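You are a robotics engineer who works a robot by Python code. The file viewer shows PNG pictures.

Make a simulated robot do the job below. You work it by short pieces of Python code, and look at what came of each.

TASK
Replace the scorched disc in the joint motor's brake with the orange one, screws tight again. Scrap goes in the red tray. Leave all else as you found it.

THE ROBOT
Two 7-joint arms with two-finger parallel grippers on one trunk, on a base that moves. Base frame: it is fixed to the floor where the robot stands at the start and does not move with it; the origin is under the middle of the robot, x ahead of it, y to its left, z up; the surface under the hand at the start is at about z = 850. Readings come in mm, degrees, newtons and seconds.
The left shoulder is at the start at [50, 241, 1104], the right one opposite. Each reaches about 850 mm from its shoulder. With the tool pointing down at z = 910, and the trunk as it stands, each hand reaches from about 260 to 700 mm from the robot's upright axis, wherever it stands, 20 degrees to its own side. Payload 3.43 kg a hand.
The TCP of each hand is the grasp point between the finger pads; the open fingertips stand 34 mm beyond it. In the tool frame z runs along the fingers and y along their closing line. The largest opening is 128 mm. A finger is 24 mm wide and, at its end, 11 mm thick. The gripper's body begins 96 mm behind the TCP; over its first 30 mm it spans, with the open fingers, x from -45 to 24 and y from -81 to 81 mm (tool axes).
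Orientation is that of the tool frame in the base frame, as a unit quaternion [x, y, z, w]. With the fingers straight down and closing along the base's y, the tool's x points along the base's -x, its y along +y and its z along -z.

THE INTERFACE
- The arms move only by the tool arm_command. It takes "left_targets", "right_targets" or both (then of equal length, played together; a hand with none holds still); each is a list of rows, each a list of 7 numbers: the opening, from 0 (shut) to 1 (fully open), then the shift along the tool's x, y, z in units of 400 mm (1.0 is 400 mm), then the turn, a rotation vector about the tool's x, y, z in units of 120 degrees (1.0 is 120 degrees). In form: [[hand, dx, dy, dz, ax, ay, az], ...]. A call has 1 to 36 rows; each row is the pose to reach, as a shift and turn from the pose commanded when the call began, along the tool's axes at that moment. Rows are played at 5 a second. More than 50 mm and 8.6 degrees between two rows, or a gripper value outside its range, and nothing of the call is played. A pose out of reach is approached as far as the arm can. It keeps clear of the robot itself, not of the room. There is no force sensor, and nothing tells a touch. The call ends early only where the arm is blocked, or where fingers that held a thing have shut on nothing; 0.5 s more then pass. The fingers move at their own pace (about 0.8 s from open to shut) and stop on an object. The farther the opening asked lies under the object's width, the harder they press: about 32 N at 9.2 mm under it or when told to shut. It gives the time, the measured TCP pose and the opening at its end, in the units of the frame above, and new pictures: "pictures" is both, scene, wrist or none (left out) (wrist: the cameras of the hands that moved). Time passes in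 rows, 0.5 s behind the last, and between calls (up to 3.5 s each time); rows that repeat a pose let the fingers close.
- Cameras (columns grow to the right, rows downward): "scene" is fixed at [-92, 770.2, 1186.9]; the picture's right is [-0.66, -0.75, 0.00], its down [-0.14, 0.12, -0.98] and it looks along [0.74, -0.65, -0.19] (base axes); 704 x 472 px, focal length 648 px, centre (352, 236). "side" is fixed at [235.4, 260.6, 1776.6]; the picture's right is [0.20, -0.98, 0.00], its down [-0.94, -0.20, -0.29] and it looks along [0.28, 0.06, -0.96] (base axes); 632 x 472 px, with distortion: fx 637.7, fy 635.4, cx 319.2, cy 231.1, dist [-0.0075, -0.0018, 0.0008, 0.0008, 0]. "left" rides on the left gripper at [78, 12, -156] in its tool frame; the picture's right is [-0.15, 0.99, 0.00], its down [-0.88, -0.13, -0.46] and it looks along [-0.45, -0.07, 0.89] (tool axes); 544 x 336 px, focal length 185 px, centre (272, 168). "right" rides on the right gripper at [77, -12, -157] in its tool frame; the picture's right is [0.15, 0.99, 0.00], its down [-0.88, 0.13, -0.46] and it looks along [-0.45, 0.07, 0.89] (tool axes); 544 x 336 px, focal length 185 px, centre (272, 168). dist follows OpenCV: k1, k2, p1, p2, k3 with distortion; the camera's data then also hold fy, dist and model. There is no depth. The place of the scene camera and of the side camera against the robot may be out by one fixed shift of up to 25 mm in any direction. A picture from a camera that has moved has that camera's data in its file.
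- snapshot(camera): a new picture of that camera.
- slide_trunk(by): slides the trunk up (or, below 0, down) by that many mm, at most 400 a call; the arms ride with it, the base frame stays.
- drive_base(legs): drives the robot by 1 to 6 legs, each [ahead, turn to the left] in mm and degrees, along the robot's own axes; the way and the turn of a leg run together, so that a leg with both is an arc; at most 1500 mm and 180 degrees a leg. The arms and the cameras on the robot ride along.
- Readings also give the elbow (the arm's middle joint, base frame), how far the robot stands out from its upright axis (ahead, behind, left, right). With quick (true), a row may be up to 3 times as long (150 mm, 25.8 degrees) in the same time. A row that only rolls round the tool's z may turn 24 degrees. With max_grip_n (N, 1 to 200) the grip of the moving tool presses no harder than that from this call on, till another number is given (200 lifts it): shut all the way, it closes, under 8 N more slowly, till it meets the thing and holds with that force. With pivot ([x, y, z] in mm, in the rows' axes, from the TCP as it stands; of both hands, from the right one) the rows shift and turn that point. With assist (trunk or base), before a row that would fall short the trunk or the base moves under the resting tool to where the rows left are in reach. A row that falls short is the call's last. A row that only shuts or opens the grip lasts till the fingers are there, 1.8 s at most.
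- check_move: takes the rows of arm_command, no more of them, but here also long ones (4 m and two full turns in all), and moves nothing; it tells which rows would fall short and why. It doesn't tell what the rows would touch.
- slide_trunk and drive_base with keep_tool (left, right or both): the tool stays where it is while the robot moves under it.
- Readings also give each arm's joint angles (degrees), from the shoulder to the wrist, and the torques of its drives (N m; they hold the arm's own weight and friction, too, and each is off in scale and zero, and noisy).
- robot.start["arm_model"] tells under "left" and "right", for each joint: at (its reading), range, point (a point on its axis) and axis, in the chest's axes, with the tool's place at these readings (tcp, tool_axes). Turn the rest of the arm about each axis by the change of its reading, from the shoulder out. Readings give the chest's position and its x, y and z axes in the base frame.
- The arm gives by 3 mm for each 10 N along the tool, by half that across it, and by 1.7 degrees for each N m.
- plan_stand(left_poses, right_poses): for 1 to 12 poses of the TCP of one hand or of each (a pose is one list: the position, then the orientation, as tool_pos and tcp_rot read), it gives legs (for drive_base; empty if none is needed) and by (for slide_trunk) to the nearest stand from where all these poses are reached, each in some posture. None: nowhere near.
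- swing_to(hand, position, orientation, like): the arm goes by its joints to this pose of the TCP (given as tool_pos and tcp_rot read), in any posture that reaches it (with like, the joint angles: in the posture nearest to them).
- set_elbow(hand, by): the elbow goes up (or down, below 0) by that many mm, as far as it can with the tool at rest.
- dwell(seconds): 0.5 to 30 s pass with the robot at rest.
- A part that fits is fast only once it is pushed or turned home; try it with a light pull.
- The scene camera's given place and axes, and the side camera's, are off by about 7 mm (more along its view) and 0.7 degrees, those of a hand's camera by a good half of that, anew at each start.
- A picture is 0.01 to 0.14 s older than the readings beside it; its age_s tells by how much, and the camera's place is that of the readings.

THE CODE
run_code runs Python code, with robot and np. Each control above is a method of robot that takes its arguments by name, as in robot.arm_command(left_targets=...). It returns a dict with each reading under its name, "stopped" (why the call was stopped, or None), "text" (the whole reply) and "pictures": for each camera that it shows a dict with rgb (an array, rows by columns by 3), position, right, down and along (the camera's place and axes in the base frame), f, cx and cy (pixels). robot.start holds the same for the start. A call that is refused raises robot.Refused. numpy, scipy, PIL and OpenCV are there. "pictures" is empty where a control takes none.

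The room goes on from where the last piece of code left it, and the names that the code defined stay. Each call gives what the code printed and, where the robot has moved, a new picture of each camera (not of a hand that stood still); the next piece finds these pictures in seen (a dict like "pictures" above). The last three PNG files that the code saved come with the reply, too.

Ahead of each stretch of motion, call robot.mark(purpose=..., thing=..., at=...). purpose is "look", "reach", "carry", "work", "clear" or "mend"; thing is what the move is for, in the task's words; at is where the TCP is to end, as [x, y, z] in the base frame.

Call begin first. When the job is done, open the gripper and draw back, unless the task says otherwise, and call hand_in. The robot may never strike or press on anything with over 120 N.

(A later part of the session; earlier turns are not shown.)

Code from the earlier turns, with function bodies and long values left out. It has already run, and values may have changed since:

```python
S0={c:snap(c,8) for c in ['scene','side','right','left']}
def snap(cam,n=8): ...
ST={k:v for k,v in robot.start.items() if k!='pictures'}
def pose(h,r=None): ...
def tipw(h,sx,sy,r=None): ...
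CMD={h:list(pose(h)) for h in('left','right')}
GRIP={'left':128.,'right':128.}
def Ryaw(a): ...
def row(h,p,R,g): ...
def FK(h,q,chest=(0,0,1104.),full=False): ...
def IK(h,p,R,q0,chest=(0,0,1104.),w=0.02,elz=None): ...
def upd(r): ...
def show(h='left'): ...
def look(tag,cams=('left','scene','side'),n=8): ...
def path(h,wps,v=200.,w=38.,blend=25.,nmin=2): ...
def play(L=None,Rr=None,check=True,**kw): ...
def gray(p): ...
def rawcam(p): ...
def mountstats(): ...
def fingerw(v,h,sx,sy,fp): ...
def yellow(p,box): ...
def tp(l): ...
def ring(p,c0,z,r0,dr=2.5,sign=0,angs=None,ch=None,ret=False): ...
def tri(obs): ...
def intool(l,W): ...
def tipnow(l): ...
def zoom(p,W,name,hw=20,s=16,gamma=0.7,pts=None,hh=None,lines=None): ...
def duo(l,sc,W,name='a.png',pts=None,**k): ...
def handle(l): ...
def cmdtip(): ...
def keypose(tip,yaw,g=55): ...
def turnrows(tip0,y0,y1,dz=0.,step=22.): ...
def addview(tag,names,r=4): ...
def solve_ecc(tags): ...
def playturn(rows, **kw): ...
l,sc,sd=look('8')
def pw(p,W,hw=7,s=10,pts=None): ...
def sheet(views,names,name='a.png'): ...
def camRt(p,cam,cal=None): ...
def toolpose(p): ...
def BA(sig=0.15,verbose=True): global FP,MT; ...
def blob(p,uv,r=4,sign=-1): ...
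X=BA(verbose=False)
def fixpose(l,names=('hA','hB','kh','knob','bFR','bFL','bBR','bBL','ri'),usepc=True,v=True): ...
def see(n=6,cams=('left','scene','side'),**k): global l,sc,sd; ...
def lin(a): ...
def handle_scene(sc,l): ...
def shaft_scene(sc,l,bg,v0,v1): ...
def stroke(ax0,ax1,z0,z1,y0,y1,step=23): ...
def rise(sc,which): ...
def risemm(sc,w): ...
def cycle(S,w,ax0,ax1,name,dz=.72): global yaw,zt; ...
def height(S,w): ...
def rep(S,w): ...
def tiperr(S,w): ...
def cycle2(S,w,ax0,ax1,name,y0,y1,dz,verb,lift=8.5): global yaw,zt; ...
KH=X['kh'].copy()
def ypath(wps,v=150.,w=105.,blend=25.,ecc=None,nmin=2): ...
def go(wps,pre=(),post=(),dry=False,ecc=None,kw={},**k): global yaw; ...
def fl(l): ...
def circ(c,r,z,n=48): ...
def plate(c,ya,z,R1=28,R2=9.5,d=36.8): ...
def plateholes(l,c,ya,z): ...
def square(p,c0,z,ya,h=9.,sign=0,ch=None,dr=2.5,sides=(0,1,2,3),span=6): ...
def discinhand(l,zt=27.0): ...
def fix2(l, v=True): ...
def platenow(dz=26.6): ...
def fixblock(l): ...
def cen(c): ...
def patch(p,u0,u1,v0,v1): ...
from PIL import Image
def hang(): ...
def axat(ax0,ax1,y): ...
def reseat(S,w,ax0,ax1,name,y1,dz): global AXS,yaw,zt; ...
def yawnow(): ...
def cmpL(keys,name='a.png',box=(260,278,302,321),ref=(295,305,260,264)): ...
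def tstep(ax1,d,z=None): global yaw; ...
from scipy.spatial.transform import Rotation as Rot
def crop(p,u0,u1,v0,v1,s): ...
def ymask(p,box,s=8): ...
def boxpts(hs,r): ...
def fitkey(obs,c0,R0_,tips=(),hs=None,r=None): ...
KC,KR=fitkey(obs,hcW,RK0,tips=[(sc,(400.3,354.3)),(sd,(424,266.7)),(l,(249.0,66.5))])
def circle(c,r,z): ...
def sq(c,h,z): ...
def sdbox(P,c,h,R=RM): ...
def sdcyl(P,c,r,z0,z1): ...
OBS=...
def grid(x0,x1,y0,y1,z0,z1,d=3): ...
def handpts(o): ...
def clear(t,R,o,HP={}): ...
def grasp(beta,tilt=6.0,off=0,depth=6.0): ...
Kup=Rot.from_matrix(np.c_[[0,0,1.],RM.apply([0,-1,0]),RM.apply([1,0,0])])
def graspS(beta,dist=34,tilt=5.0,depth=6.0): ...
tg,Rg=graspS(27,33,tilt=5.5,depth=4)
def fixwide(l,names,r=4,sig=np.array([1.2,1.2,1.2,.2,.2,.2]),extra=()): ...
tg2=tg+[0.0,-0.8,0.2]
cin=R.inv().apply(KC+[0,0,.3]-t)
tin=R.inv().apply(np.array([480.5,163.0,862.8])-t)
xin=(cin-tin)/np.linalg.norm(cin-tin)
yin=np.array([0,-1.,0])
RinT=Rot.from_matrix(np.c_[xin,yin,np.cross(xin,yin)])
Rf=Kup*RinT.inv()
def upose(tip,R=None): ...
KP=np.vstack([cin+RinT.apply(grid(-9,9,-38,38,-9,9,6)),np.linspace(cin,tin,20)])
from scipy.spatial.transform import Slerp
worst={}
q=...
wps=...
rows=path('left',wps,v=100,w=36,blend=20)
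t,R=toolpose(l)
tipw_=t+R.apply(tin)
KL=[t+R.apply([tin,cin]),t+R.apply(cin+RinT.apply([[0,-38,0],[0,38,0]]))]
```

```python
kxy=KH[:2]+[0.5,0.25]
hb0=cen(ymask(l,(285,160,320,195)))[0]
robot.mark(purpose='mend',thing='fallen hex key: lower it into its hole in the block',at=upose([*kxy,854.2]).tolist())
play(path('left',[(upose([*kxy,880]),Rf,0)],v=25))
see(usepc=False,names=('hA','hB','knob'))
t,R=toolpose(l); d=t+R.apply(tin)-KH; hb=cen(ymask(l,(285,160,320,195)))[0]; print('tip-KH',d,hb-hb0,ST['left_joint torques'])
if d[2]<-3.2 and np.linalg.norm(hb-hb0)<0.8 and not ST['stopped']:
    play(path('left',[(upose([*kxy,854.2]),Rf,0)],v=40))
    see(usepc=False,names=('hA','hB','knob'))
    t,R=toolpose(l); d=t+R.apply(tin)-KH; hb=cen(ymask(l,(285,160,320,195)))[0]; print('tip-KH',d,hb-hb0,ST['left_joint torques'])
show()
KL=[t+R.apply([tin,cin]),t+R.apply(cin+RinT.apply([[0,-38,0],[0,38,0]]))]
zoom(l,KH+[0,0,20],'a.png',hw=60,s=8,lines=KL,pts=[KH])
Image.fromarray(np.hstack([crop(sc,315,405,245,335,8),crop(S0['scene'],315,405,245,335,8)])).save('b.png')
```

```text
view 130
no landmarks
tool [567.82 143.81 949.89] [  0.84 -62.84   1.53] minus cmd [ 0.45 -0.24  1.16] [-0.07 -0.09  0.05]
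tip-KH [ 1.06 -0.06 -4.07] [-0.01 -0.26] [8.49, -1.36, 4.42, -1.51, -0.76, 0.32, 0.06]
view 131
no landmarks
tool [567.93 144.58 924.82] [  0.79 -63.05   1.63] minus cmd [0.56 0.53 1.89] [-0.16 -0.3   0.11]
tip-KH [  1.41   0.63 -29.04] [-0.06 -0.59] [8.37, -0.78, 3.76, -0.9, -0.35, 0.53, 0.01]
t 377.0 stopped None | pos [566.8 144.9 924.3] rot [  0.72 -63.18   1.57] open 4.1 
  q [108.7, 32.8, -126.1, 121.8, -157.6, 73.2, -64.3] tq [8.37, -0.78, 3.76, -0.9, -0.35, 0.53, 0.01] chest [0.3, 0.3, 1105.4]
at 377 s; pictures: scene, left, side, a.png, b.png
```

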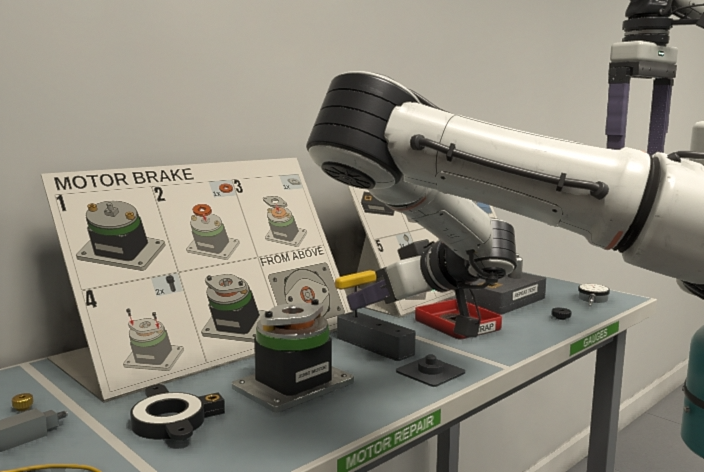

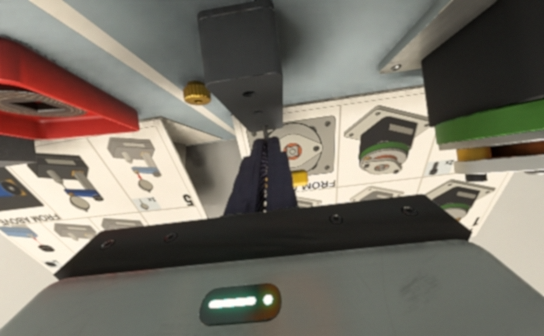

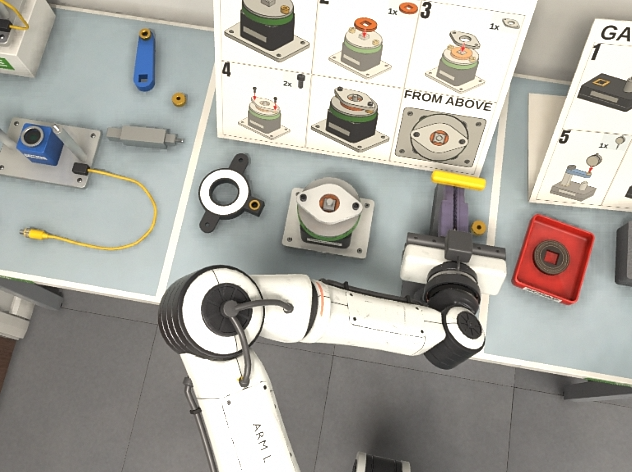

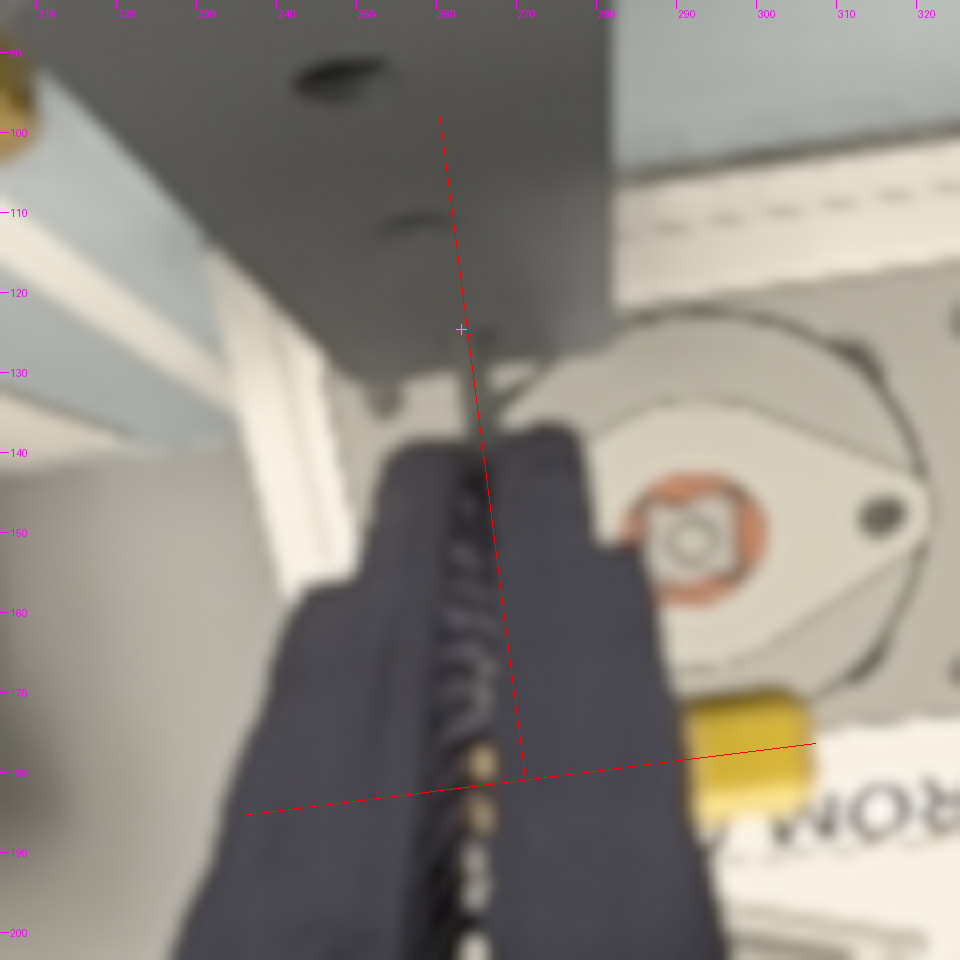

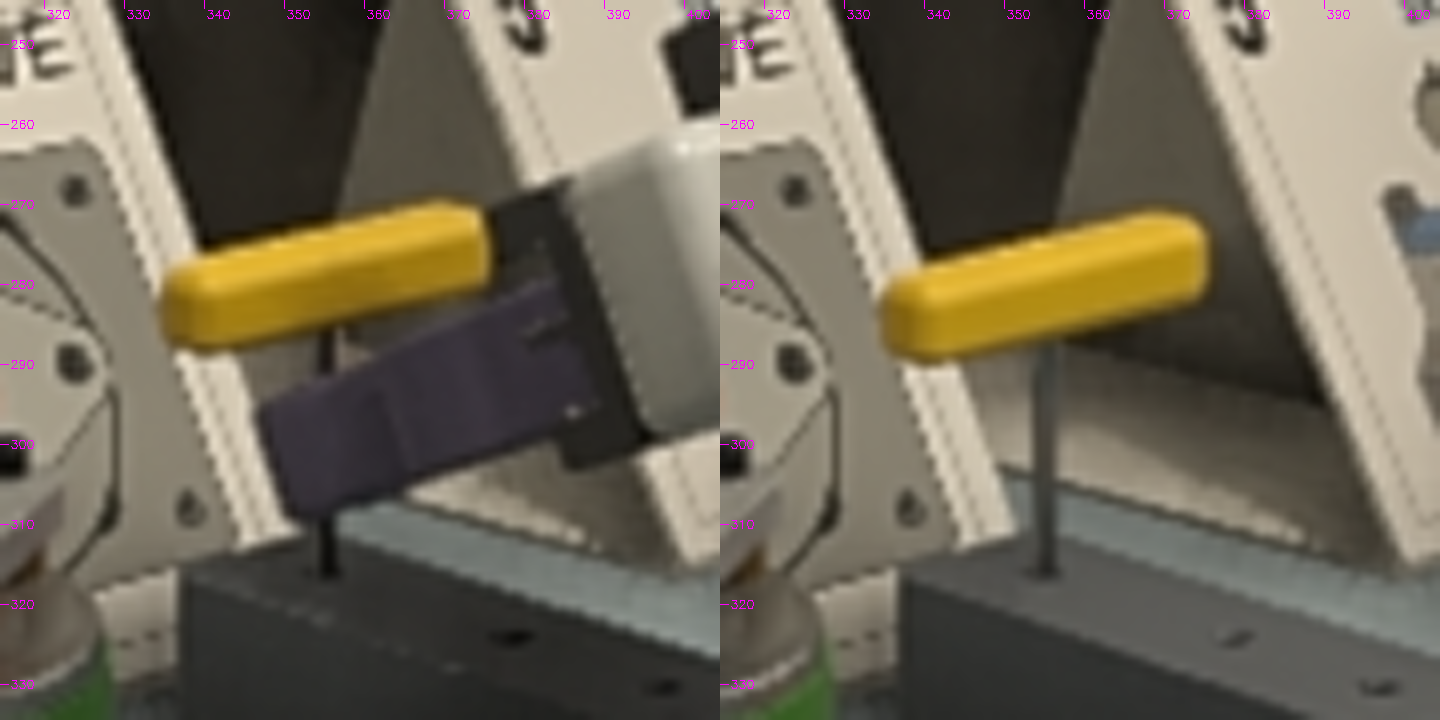

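```python
t0=CMD['left'][0].copy()
end=np.array([430,170,1060.])
robot.mark(purpose='clear',thing='hex key, back in its block',at=end.tolist())
GRIP['left']=24
rows=[(t0,Rf,24),(t0,Rf,24)]+path('left',[(t0+Rf.apply([2,0,-42]),Rf,40),(end,Ryaw(1.6),128)],v=120,w=38,blend=12)
KS=lambda P:np.minimum(sdbox(P,[KH[0],KH[1],942.3],[9,38,9]),sdcyl(P,KH,2.5,885,940))
print([(min(clear(p,R,round(g)).values()),round(float(KS(p+R.apply(handpts(round(g)))).min()),1)) for p,R,g in rows])
play(rows); show()
see(usepc=False)
Image.fromarray(np.vstack([crop(sc,220,520,255,415,4),crop(S0['scene'],220,520,255,415,4)])).save('a.png')
Image.fromarray(np.hstack([np.asarray(sd['rgb']).astype(np.uint8),np.asarray(S0['side']['rgb']).astype(np.uint8)])).save('b.png')
Image.fromarray(np.hstack([np.asarray(sc['rgb']).astype(np.uint8),np.asarray(S0['scene']['rgb']).astype(np.uint8)])).save('c.png')
```

```text
[(11.5, 5.0), (11.5, 5.0), (13.4, 5.3), (19.1, 5.9), (28.2, 16.3), (38.9, 30.8), (50.2, 43.6), (62.1, 58.0), (66.9, 73.9), (66.6, 90.8), (71.8, 108.4), (81.6, 126.7), (94.3, 144.7), (103.7, 156.2), (107.0, 160.1)]
t 380.8 stopped None | pos [ 428.7  170.5 1059. ] rot [ 0.   -0.11  1.49] open 125.7 
  q [129.3, 37.0, -106.9, 98.0, -58.6, 93.8, -121.2] tq [8.64, -2.06, 4.29, -3.99, -0.08, 0.03, 0.08] chest [0.2, 0.5, 1105.3]
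view 132
fix ['hA', 'hB', 'knob', 'bFR', 'bFL', 'bBR', 'ri'] [-0.35 -1.06 -0.06 -0.09  0.03  0.04] rms 0.13
tool [ 430.01  170.84 1059.48] [-0.09 -0.16  1.54] minus cmd [ 0.01  0.84 -0.52] [-0.09 -0.16 -0.06]
at 381 s; pictures: scene, left, side, a.png, b.png, c.png
```

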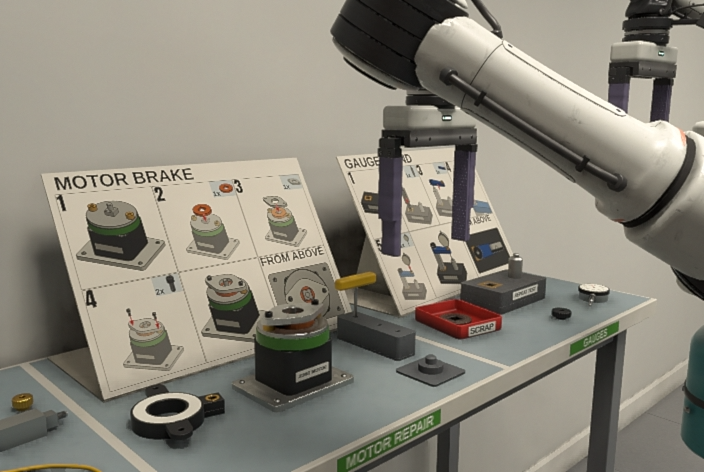

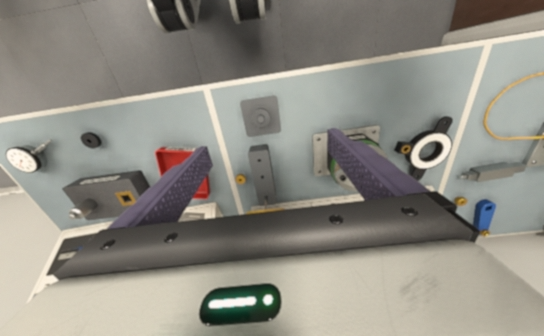

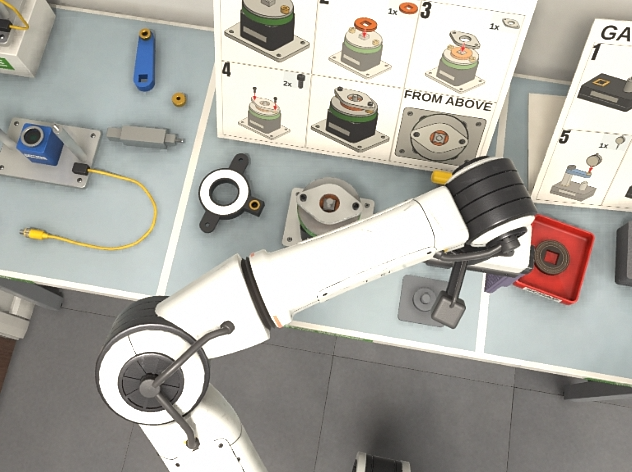

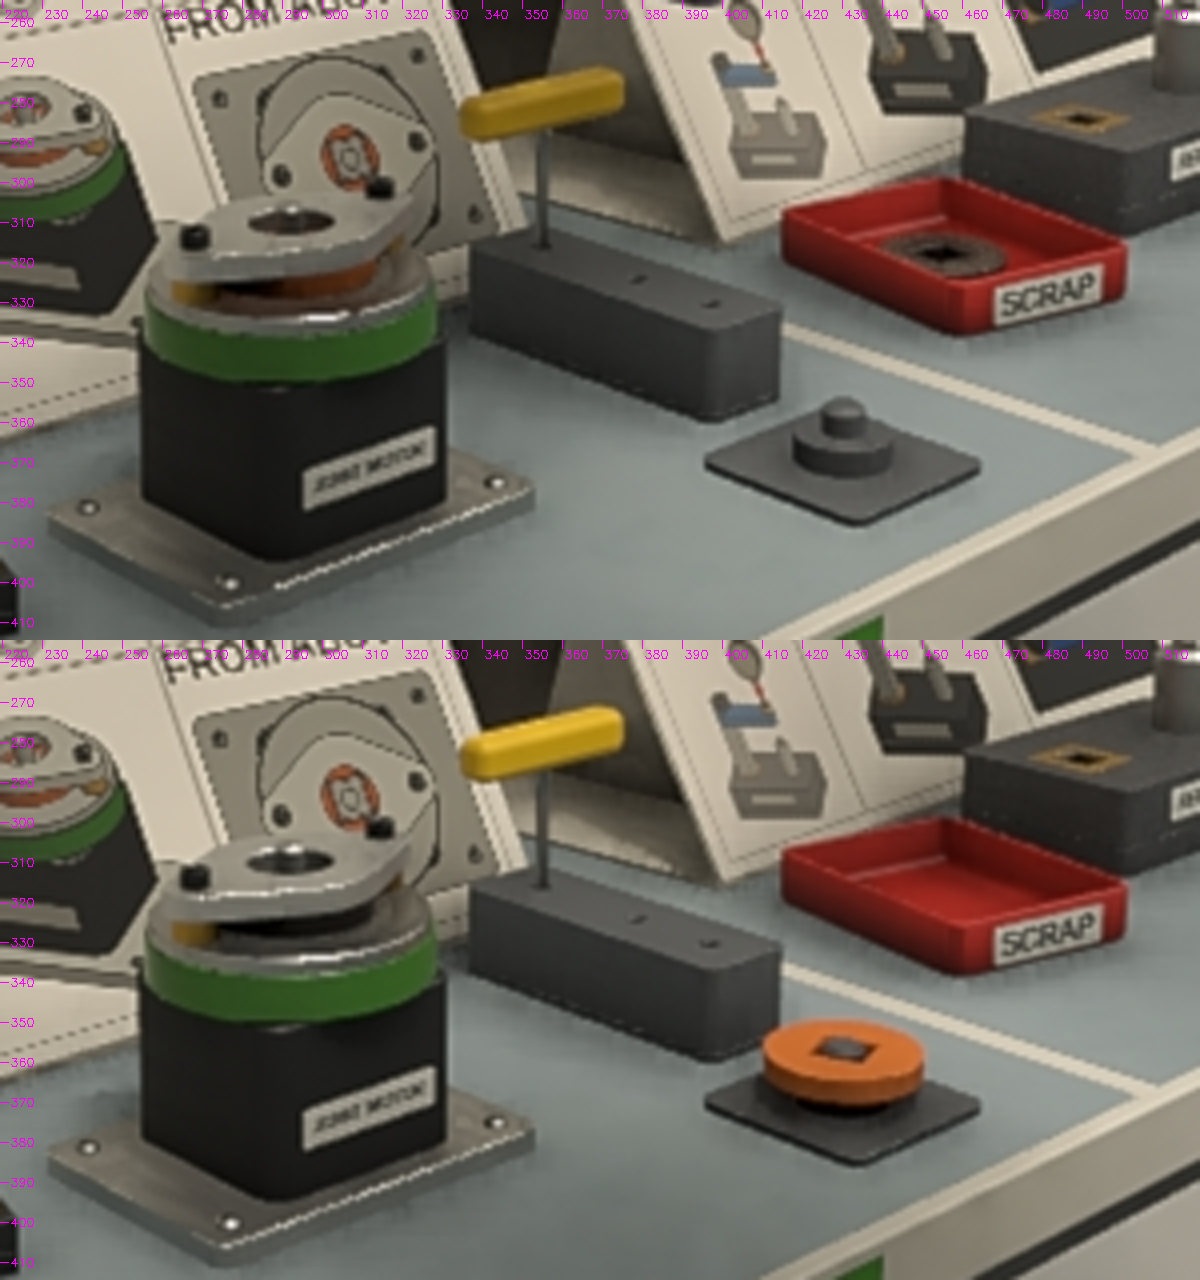

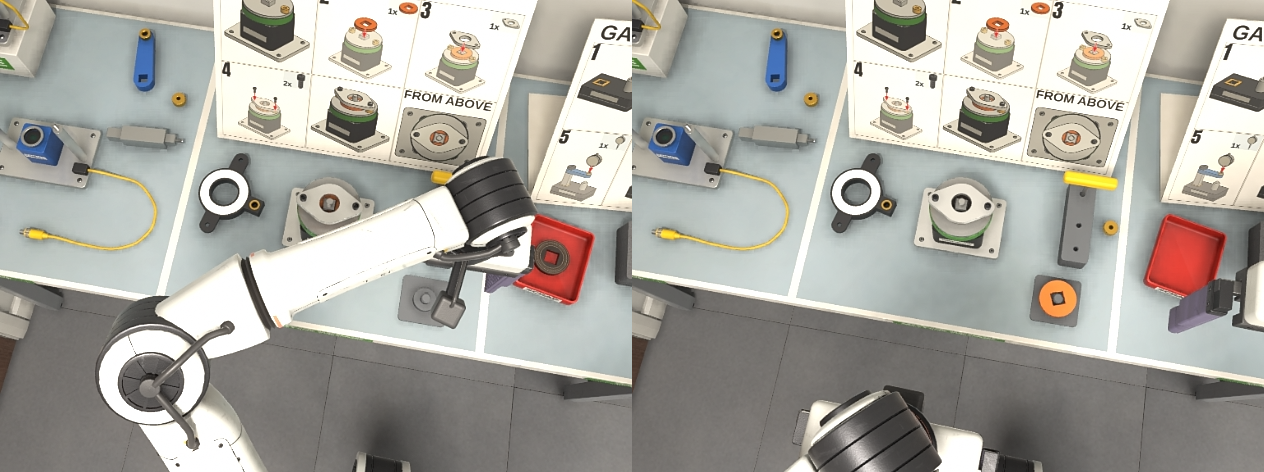

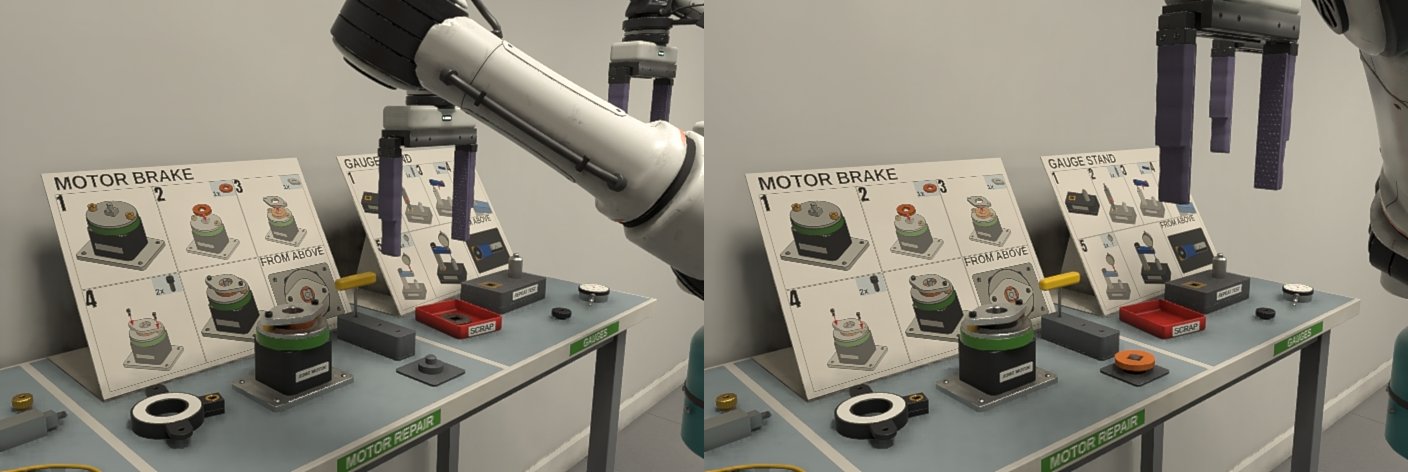

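```python
p=snap('scene',16); s0=S0['scene']
Image.fromarray(np.vstack([crop(p,250,335,290,335,15),crop(s0,250,335,290,335,15)])).save('a.png')
for w in 'RL': print(w,risemm(p,w),risemm(s0,w))
a=gray(p); b=gray(s0); k=b[305:309,305:315].mean()/a[305:309,305:315].mean()
print(np.round(a[296:307,309:321]*k).astype(int)); print(np.round(b[296:307,309:321]).astype(int))
```

```text
R -0.03 0.0
L 0.14 0.0
[[107 125 125  96  69  80 143 142 138 137 137 136]
 [107 123 125  88  53  82 147 146 140 139 137 136]
 [106  78  91  79  56  93 147 146 141 141 139 136]
 [ 86  59  59  67  66  60  74  77  98 128 140 137]
 [ 69  77  61  58  52  31  38  47  65  94 138 139]
 [ 89  90  54  29  26  24  22  28  34  84 141 141]
 [112 108  55  17  12  14  13  15  25  82 139 138]
 [139 137  75  20   6   6   8   9  23  77 127 125]
 [142 140  95  56  48  41  38  39  54  95 126 127]
 [140 140 136 124 119 106 102 104 115 129 133 133]
 [137 135 137 135 132 129 127 127 127 130 132 128]]
[[116 136 136 104  76  87 154 153 149 149 149 150]
 [117 135 137  96  57  88 157 157 152 150 149 149]
 [118  86  99  86  64 105 156 157 153 153 150 149]
 [ 97  66  62  72  87 108  89  83 103 139 152 150]
 [ 78  86  61  53  56  51  42  51  65 101 152 152]
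 [100 102  60  27  22  16  25  37  37  90 155 155]
 [117 117  68  22  12  17  21  22  26  84 146 149]
 [137 136  75  20   6  12  18  15  23  75 126 124]
 [138 138  94  56  50  43  43  45  61  93 124 121]
 [137 137 135 125 121 108 106 110 129 126 129 132]
 [136 134 137 135 133 130 130 127 128 128 133 135]]
at 381 s; pictures: a.png
```

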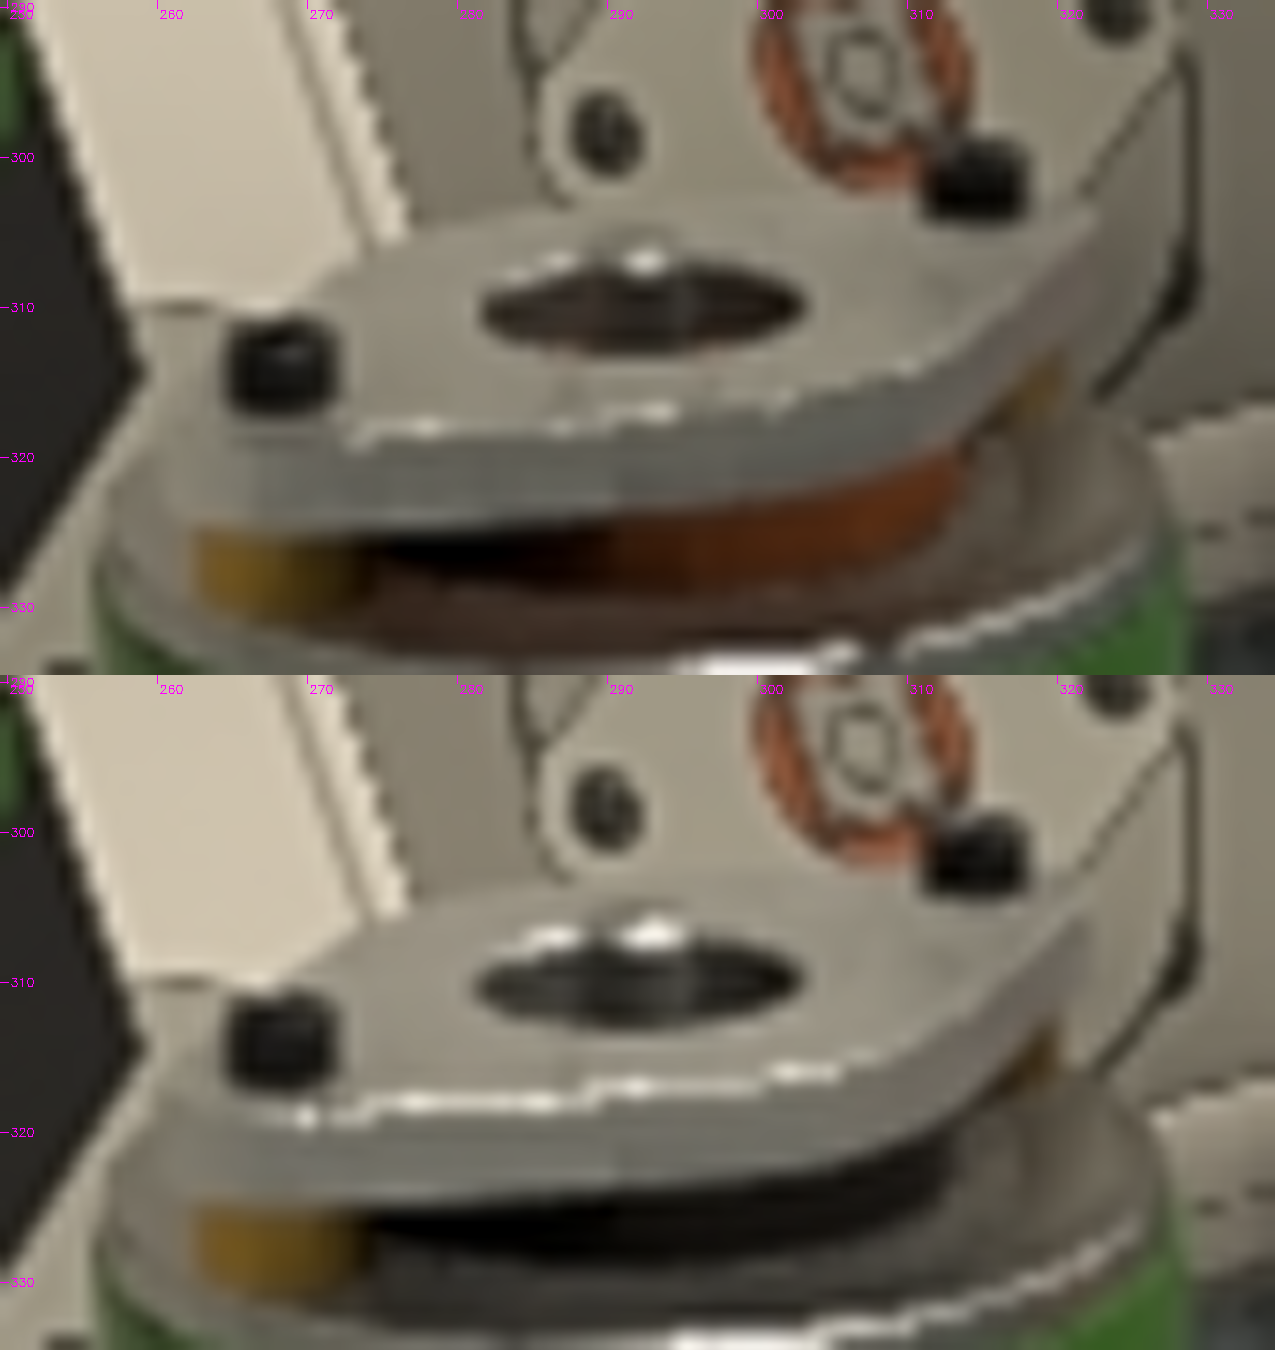

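Request:
hand_in()

```text
Handed in.
```

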